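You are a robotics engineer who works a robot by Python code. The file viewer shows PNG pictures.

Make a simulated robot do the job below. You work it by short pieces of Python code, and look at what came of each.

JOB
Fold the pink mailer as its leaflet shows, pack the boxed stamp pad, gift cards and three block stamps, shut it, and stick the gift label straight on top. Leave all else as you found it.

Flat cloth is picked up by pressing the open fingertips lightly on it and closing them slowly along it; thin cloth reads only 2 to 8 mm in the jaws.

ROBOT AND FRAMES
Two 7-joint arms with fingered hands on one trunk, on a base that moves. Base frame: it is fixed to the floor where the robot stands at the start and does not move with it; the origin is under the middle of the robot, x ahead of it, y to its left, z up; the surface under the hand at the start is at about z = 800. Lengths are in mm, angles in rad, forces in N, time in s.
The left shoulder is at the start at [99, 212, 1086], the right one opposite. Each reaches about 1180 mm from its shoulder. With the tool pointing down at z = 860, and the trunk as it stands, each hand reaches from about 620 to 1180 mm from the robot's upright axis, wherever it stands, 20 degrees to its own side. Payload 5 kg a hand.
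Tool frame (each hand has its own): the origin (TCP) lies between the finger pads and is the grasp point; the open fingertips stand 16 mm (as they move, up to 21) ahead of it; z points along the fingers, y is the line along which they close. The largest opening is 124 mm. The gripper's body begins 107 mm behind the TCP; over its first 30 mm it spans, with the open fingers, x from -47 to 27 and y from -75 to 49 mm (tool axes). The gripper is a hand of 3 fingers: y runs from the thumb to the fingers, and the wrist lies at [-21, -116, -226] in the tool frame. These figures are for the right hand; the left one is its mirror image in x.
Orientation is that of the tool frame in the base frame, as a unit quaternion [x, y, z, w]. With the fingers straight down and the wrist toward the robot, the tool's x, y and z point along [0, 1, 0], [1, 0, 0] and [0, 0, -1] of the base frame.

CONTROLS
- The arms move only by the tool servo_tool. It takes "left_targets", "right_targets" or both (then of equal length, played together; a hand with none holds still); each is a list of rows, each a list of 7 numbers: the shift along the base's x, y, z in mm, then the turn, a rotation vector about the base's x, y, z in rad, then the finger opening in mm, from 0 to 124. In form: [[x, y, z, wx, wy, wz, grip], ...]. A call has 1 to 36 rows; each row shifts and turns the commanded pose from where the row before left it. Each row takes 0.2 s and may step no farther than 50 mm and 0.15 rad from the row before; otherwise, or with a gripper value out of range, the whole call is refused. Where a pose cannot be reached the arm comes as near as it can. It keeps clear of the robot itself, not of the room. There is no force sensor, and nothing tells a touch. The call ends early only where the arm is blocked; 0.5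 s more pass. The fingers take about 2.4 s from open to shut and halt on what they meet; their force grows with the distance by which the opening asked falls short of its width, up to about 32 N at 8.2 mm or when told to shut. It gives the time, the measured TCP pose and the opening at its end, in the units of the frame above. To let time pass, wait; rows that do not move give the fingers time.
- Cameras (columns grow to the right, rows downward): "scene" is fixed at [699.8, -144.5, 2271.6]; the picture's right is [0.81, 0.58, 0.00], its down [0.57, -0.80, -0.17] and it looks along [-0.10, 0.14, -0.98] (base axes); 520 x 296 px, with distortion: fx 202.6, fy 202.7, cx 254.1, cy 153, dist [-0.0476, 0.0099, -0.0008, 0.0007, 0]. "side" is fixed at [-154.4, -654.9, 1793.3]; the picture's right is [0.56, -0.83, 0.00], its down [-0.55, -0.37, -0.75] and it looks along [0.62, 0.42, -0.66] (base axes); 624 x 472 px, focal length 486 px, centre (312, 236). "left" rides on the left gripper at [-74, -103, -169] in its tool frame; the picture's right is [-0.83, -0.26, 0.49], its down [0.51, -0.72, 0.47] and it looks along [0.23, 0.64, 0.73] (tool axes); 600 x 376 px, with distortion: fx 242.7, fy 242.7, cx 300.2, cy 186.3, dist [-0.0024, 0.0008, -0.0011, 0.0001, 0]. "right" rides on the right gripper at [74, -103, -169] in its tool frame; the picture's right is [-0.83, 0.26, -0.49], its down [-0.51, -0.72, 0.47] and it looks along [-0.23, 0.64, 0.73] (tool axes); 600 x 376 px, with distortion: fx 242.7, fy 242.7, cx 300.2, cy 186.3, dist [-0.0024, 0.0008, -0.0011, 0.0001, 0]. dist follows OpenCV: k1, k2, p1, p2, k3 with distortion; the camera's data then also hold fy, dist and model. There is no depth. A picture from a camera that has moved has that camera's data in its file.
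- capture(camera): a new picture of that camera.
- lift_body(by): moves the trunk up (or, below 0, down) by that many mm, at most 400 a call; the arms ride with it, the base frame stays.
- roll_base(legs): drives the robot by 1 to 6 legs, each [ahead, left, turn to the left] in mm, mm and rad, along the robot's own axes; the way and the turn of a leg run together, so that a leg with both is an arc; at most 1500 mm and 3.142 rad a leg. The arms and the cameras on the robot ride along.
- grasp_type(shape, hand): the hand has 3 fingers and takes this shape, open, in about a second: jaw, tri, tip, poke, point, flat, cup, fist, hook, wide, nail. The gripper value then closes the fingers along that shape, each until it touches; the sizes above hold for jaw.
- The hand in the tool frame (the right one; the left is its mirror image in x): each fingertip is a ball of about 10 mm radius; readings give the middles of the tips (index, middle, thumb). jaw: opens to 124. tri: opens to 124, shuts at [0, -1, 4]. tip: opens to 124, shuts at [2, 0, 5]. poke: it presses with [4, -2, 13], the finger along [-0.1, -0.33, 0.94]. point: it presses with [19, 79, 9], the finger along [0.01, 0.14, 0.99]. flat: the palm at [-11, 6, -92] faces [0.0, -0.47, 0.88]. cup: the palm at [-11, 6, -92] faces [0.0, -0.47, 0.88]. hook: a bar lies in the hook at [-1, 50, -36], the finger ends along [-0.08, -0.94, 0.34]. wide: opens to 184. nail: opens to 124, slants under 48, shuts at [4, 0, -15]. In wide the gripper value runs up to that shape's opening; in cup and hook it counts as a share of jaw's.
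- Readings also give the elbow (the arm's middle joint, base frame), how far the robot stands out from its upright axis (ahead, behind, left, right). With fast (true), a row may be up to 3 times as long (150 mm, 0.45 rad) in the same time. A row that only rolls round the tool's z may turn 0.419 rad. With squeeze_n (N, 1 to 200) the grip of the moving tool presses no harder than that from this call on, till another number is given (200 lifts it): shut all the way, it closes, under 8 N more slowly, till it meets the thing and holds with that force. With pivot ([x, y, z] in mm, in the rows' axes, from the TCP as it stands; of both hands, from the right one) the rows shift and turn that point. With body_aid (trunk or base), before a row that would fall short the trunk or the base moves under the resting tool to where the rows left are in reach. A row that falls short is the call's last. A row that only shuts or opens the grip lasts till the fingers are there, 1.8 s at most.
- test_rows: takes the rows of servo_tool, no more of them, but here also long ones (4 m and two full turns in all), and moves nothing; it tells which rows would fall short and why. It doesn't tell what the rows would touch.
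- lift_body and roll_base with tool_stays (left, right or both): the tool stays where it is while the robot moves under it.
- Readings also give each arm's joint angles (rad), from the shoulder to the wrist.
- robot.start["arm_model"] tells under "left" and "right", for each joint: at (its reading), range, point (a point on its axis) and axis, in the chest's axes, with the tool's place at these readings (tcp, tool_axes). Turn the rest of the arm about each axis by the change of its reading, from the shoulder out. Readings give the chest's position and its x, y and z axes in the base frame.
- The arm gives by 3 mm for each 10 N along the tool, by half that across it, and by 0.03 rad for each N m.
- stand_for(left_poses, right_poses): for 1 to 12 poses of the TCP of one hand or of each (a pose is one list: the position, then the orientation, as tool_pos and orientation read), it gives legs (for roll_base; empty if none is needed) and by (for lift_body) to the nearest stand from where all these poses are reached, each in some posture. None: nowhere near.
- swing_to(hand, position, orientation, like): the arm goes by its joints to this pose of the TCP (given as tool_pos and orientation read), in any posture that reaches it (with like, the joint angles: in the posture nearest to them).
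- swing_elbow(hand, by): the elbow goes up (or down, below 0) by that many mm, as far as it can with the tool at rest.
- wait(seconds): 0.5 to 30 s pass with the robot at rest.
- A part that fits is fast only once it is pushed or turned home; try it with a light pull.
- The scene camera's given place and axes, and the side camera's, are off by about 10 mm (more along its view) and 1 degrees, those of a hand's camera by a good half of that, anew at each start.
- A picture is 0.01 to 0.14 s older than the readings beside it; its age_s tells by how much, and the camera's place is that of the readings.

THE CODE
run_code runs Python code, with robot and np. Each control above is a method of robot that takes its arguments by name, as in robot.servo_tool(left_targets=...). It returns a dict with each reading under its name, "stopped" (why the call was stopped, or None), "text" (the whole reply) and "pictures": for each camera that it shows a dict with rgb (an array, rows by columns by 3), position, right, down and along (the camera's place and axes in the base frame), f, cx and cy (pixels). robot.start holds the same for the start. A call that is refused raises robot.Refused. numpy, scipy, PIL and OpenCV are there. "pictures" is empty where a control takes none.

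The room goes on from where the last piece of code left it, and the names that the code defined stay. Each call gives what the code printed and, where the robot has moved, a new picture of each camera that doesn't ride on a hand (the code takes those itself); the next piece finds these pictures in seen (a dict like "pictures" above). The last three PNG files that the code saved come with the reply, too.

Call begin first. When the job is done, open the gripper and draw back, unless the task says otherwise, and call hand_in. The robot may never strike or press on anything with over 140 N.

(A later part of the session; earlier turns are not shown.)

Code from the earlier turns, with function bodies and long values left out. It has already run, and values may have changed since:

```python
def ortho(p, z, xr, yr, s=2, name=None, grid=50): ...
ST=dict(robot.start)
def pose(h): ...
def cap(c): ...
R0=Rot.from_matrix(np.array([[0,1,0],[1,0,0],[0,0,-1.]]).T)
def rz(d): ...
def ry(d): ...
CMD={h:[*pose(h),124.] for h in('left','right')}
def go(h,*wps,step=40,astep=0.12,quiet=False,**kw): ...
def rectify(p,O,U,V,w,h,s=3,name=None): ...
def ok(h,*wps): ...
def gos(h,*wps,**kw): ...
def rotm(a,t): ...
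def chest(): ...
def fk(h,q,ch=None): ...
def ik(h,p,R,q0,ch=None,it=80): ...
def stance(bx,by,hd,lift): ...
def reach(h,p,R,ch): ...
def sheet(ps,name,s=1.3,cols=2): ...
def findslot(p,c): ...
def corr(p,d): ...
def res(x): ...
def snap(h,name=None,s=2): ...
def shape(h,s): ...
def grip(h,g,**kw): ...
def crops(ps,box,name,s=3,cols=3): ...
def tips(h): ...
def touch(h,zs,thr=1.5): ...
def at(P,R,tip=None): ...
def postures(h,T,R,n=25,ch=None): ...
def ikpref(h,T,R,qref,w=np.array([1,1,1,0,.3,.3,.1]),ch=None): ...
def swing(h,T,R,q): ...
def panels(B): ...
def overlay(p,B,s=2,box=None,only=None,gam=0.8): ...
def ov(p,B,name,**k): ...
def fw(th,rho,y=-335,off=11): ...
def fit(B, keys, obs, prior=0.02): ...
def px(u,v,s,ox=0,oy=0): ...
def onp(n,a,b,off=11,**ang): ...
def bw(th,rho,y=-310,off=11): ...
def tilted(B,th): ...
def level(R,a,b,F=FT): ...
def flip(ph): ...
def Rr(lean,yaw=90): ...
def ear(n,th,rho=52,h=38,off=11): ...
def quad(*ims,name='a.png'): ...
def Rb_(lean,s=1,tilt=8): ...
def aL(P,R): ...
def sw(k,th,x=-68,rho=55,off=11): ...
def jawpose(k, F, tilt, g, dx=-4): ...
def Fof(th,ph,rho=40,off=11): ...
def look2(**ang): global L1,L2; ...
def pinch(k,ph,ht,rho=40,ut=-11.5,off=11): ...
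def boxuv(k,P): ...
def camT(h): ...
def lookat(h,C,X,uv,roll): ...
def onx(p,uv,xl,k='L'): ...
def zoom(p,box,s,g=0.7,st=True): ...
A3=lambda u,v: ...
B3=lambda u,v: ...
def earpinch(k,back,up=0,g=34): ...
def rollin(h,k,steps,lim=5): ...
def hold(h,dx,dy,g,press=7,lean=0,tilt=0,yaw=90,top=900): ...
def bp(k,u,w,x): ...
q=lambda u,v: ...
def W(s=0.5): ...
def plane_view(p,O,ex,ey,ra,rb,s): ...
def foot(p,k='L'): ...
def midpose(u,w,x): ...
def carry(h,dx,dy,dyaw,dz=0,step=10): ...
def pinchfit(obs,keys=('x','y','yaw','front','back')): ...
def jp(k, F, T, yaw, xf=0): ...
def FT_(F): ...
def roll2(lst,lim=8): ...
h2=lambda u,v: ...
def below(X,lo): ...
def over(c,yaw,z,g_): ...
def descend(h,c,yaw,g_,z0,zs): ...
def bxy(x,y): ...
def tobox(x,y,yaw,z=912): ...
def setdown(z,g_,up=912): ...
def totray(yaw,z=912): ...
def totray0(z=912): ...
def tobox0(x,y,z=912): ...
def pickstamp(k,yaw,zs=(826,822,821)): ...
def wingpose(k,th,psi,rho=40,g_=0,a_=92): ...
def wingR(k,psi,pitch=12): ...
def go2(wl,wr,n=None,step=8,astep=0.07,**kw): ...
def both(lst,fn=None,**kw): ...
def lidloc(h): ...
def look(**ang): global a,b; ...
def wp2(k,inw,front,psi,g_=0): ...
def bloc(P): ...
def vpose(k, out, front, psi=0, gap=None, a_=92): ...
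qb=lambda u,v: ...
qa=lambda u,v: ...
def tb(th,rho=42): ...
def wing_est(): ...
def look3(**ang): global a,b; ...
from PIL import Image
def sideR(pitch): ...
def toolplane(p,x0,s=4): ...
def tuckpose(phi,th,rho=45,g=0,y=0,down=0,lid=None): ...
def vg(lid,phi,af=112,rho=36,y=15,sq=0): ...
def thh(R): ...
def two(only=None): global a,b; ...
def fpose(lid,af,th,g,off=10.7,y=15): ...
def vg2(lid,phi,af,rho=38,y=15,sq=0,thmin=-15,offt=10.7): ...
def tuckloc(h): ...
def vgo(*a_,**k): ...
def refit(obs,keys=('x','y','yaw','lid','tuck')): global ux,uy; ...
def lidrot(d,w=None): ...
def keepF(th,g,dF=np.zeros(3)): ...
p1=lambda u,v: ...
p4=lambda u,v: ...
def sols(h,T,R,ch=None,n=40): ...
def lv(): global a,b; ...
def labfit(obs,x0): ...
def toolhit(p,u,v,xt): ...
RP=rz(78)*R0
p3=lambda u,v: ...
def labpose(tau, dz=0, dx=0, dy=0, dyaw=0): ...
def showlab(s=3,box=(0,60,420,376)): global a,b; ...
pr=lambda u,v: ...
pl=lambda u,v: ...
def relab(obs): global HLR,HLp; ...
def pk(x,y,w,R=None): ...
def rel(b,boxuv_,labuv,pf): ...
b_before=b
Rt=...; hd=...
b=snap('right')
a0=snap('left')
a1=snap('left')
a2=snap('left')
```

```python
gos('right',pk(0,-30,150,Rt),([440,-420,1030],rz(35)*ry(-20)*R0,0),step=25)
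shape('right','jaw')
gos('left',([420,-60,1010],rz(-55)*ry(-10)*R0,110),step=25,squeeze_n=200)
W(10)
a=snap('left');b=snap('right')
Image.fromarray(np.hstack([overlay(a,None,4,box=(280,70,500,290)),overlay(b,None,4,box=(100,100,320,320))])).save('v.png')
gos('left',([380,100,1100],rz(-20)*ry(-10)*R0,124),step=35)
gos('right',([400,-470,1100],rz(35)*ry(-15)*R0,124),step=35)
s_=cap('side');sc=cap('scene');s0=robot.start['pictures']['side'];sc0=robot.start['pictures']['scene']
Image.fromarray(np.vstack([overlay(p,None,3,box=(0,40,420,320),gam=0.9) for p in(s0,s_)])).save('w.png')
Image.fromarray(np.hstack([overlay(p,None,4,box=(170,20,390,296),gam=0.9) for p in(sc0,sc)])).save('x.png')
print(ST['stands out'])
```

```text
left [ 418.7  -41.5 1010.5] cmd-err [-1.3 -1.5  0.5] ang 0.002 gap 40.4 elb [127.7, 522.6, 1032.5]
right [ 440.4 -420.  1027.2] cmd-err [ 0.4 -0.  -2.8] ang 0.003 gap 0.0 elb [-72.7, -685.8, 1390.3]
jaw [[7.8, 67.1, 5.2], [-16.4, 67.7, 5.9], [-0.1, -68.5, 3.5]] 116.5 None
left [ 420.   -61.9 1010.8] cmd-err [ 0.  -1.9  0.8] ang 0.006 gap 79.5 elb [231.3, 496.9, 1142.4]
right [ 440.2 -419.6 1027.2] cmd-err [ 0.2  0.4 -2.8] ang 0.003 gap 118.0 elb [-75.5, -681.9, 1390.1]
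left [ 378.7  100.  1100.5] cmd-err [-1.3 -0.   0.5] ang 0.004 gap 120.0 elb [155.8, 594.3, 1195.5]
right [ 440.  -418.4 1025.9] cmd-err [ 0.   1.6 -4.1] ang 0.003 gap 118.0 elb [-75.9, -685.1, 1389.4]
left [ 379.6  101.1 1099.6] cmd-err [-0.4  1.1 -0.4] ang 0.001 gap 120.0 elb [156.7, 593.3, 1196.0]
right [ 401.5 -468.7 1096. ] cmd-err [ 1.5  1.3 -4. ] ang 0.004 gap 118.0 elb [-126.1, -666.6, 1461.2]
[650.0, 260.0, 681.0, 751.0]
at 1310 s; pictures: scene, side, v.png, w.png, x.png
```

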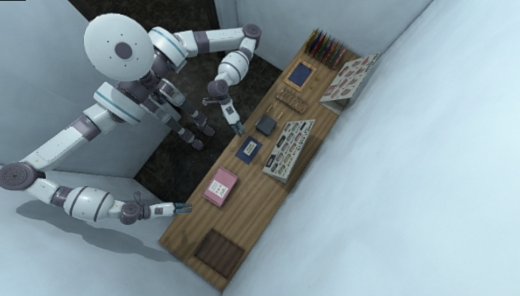

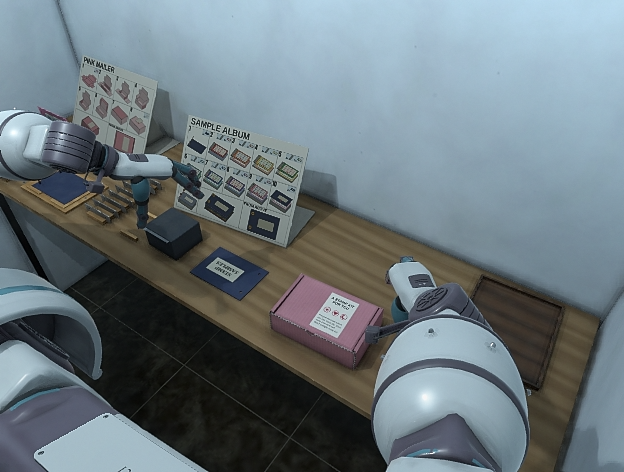

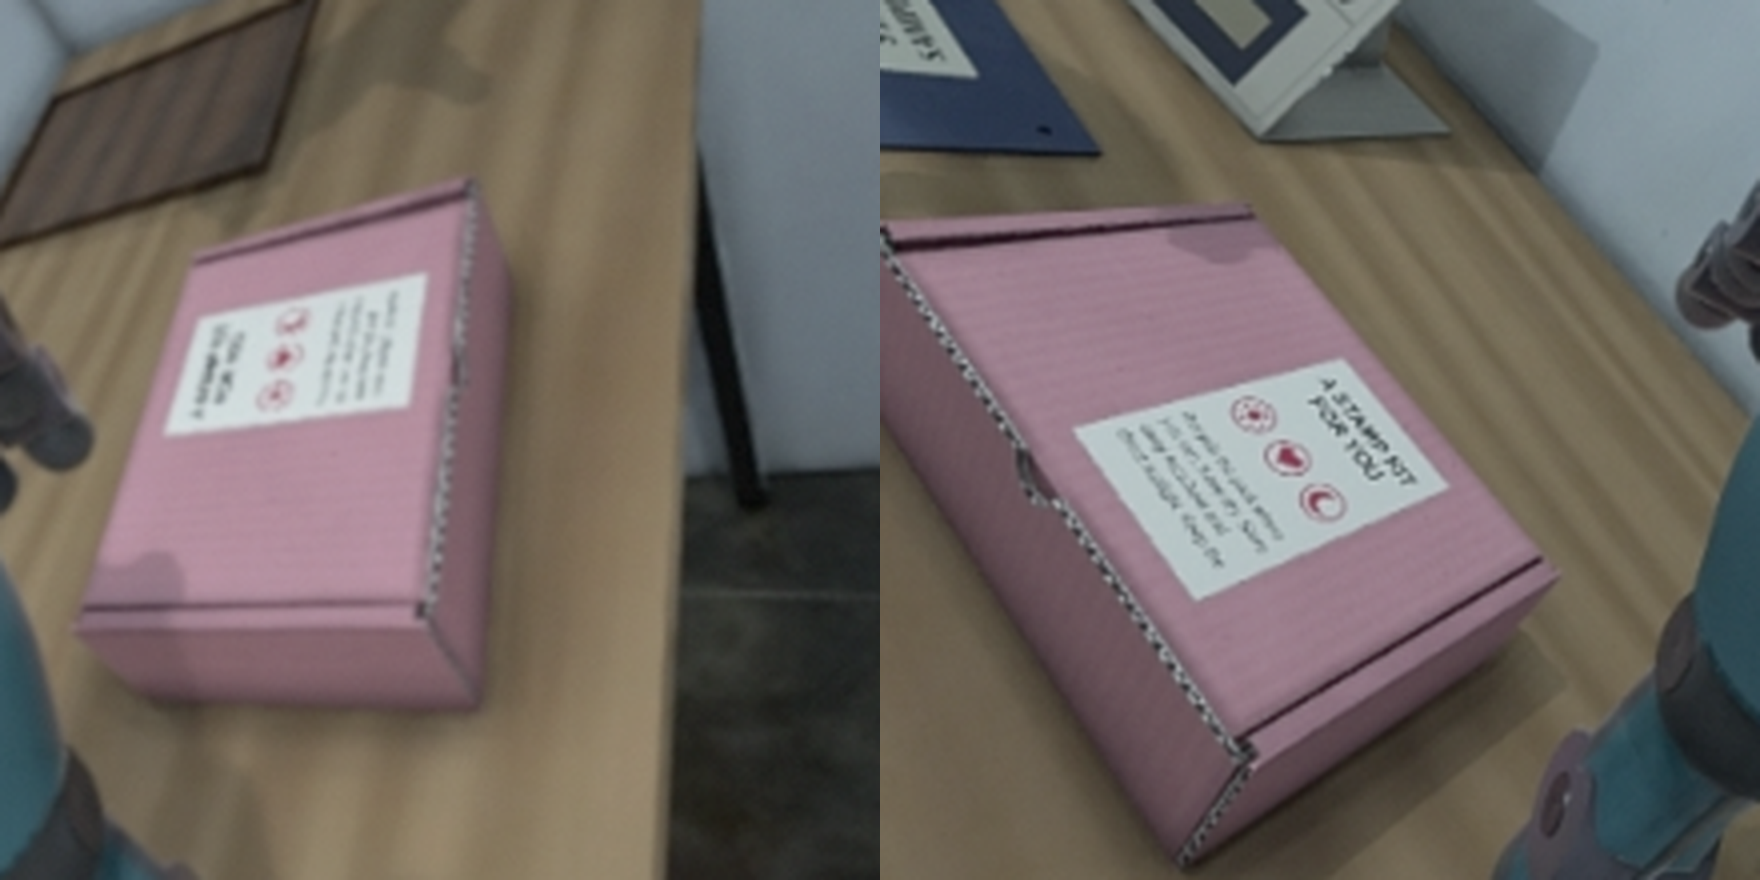

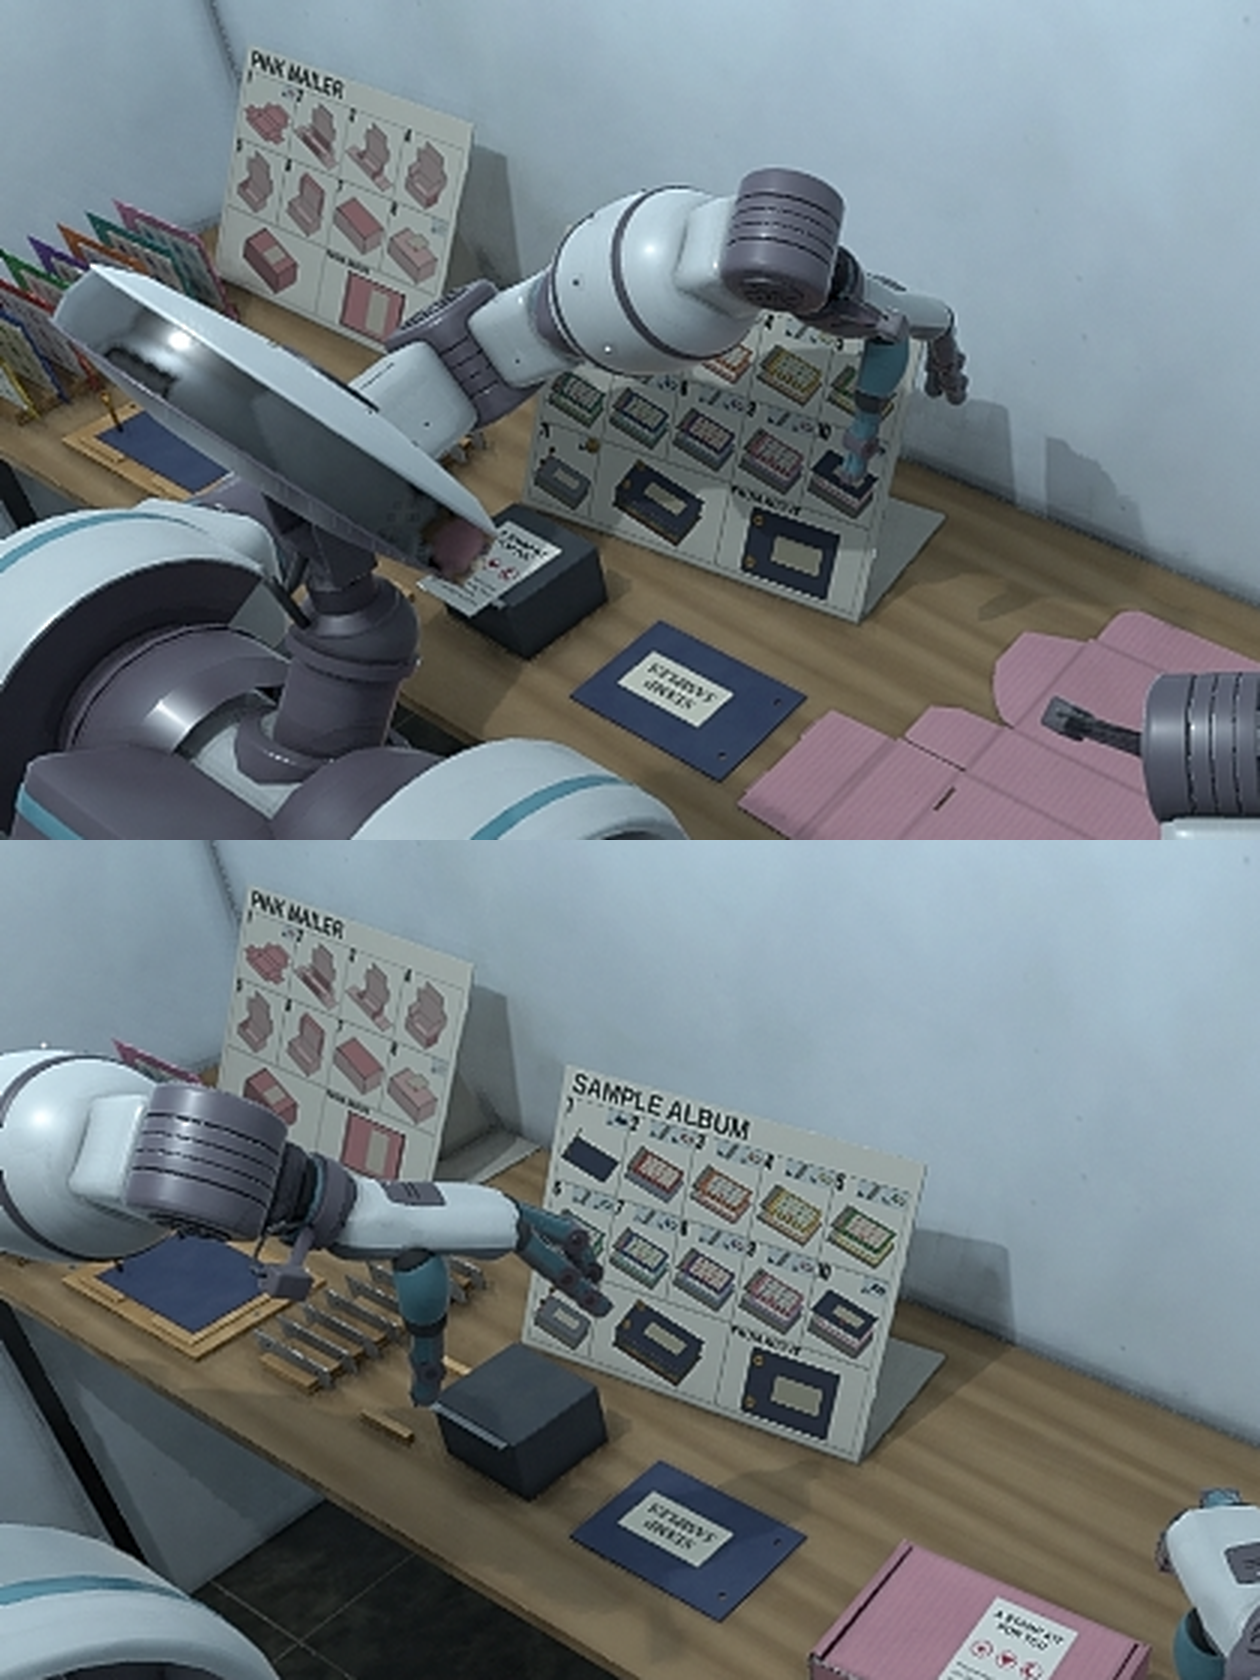

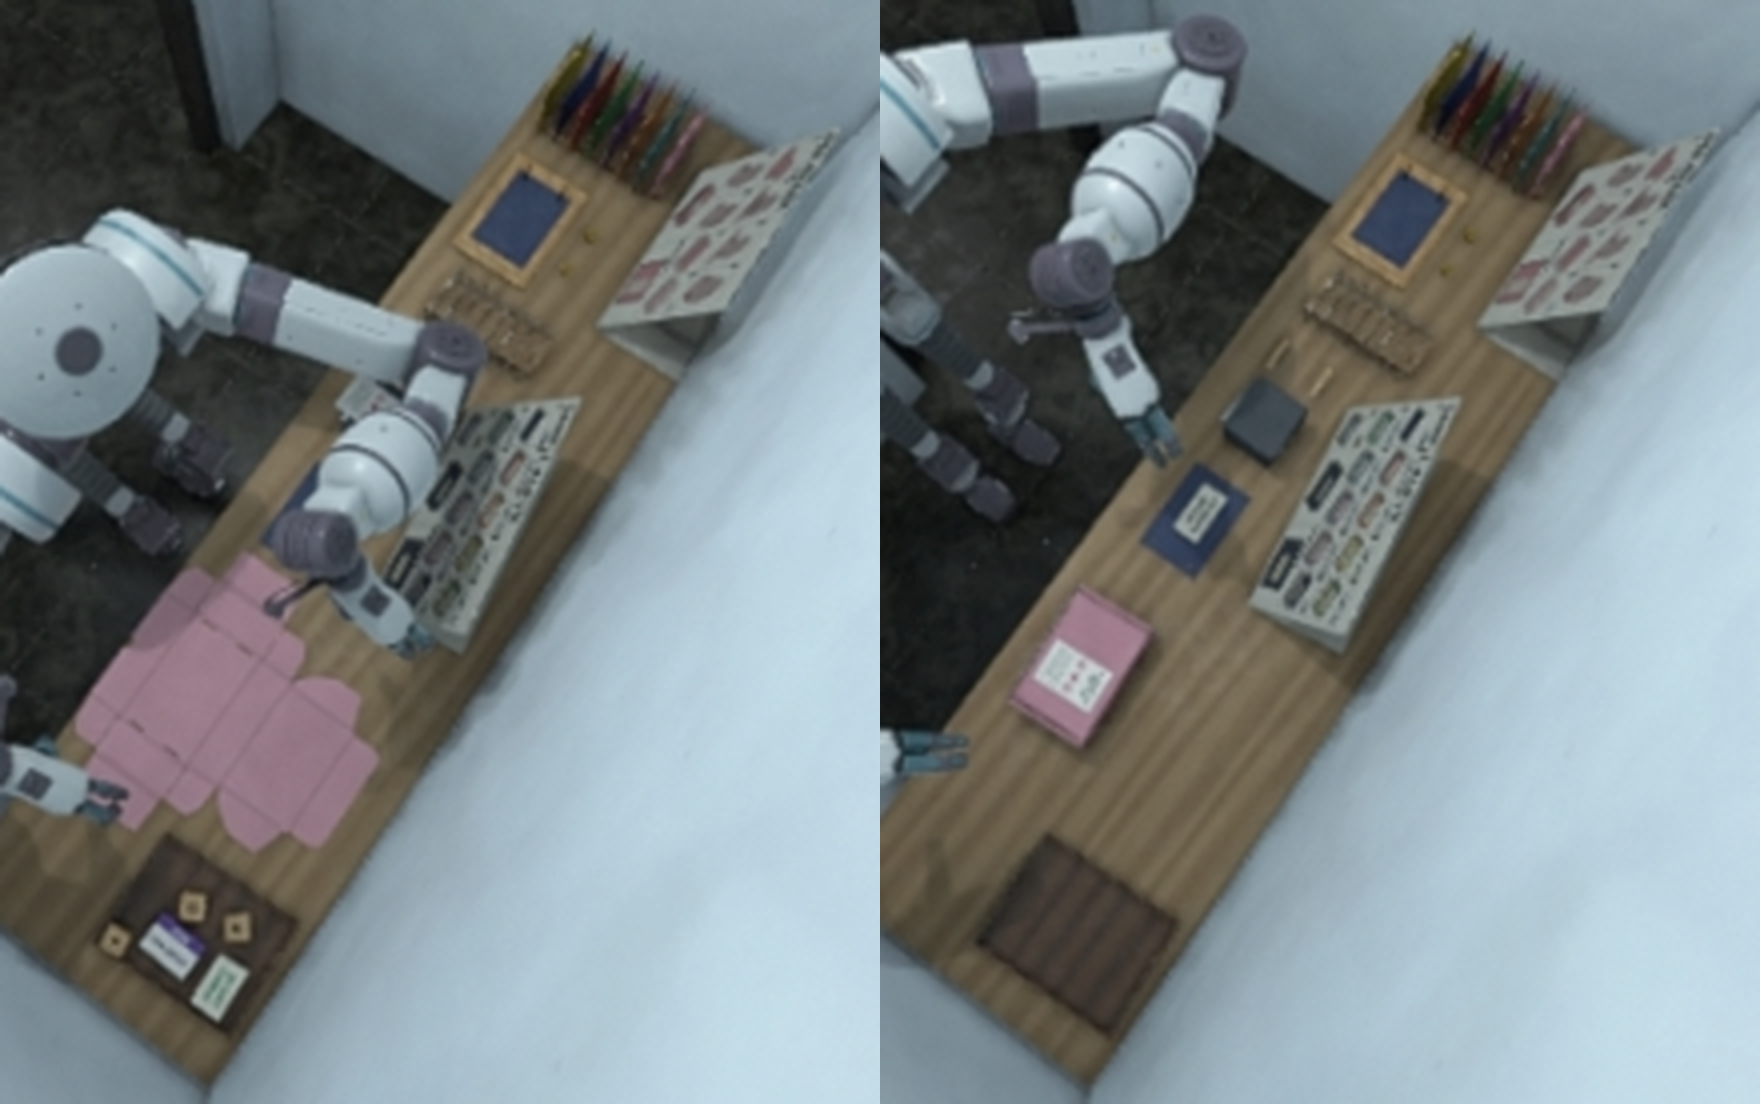

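Request:
hand_in()

```text
Handed in.
```

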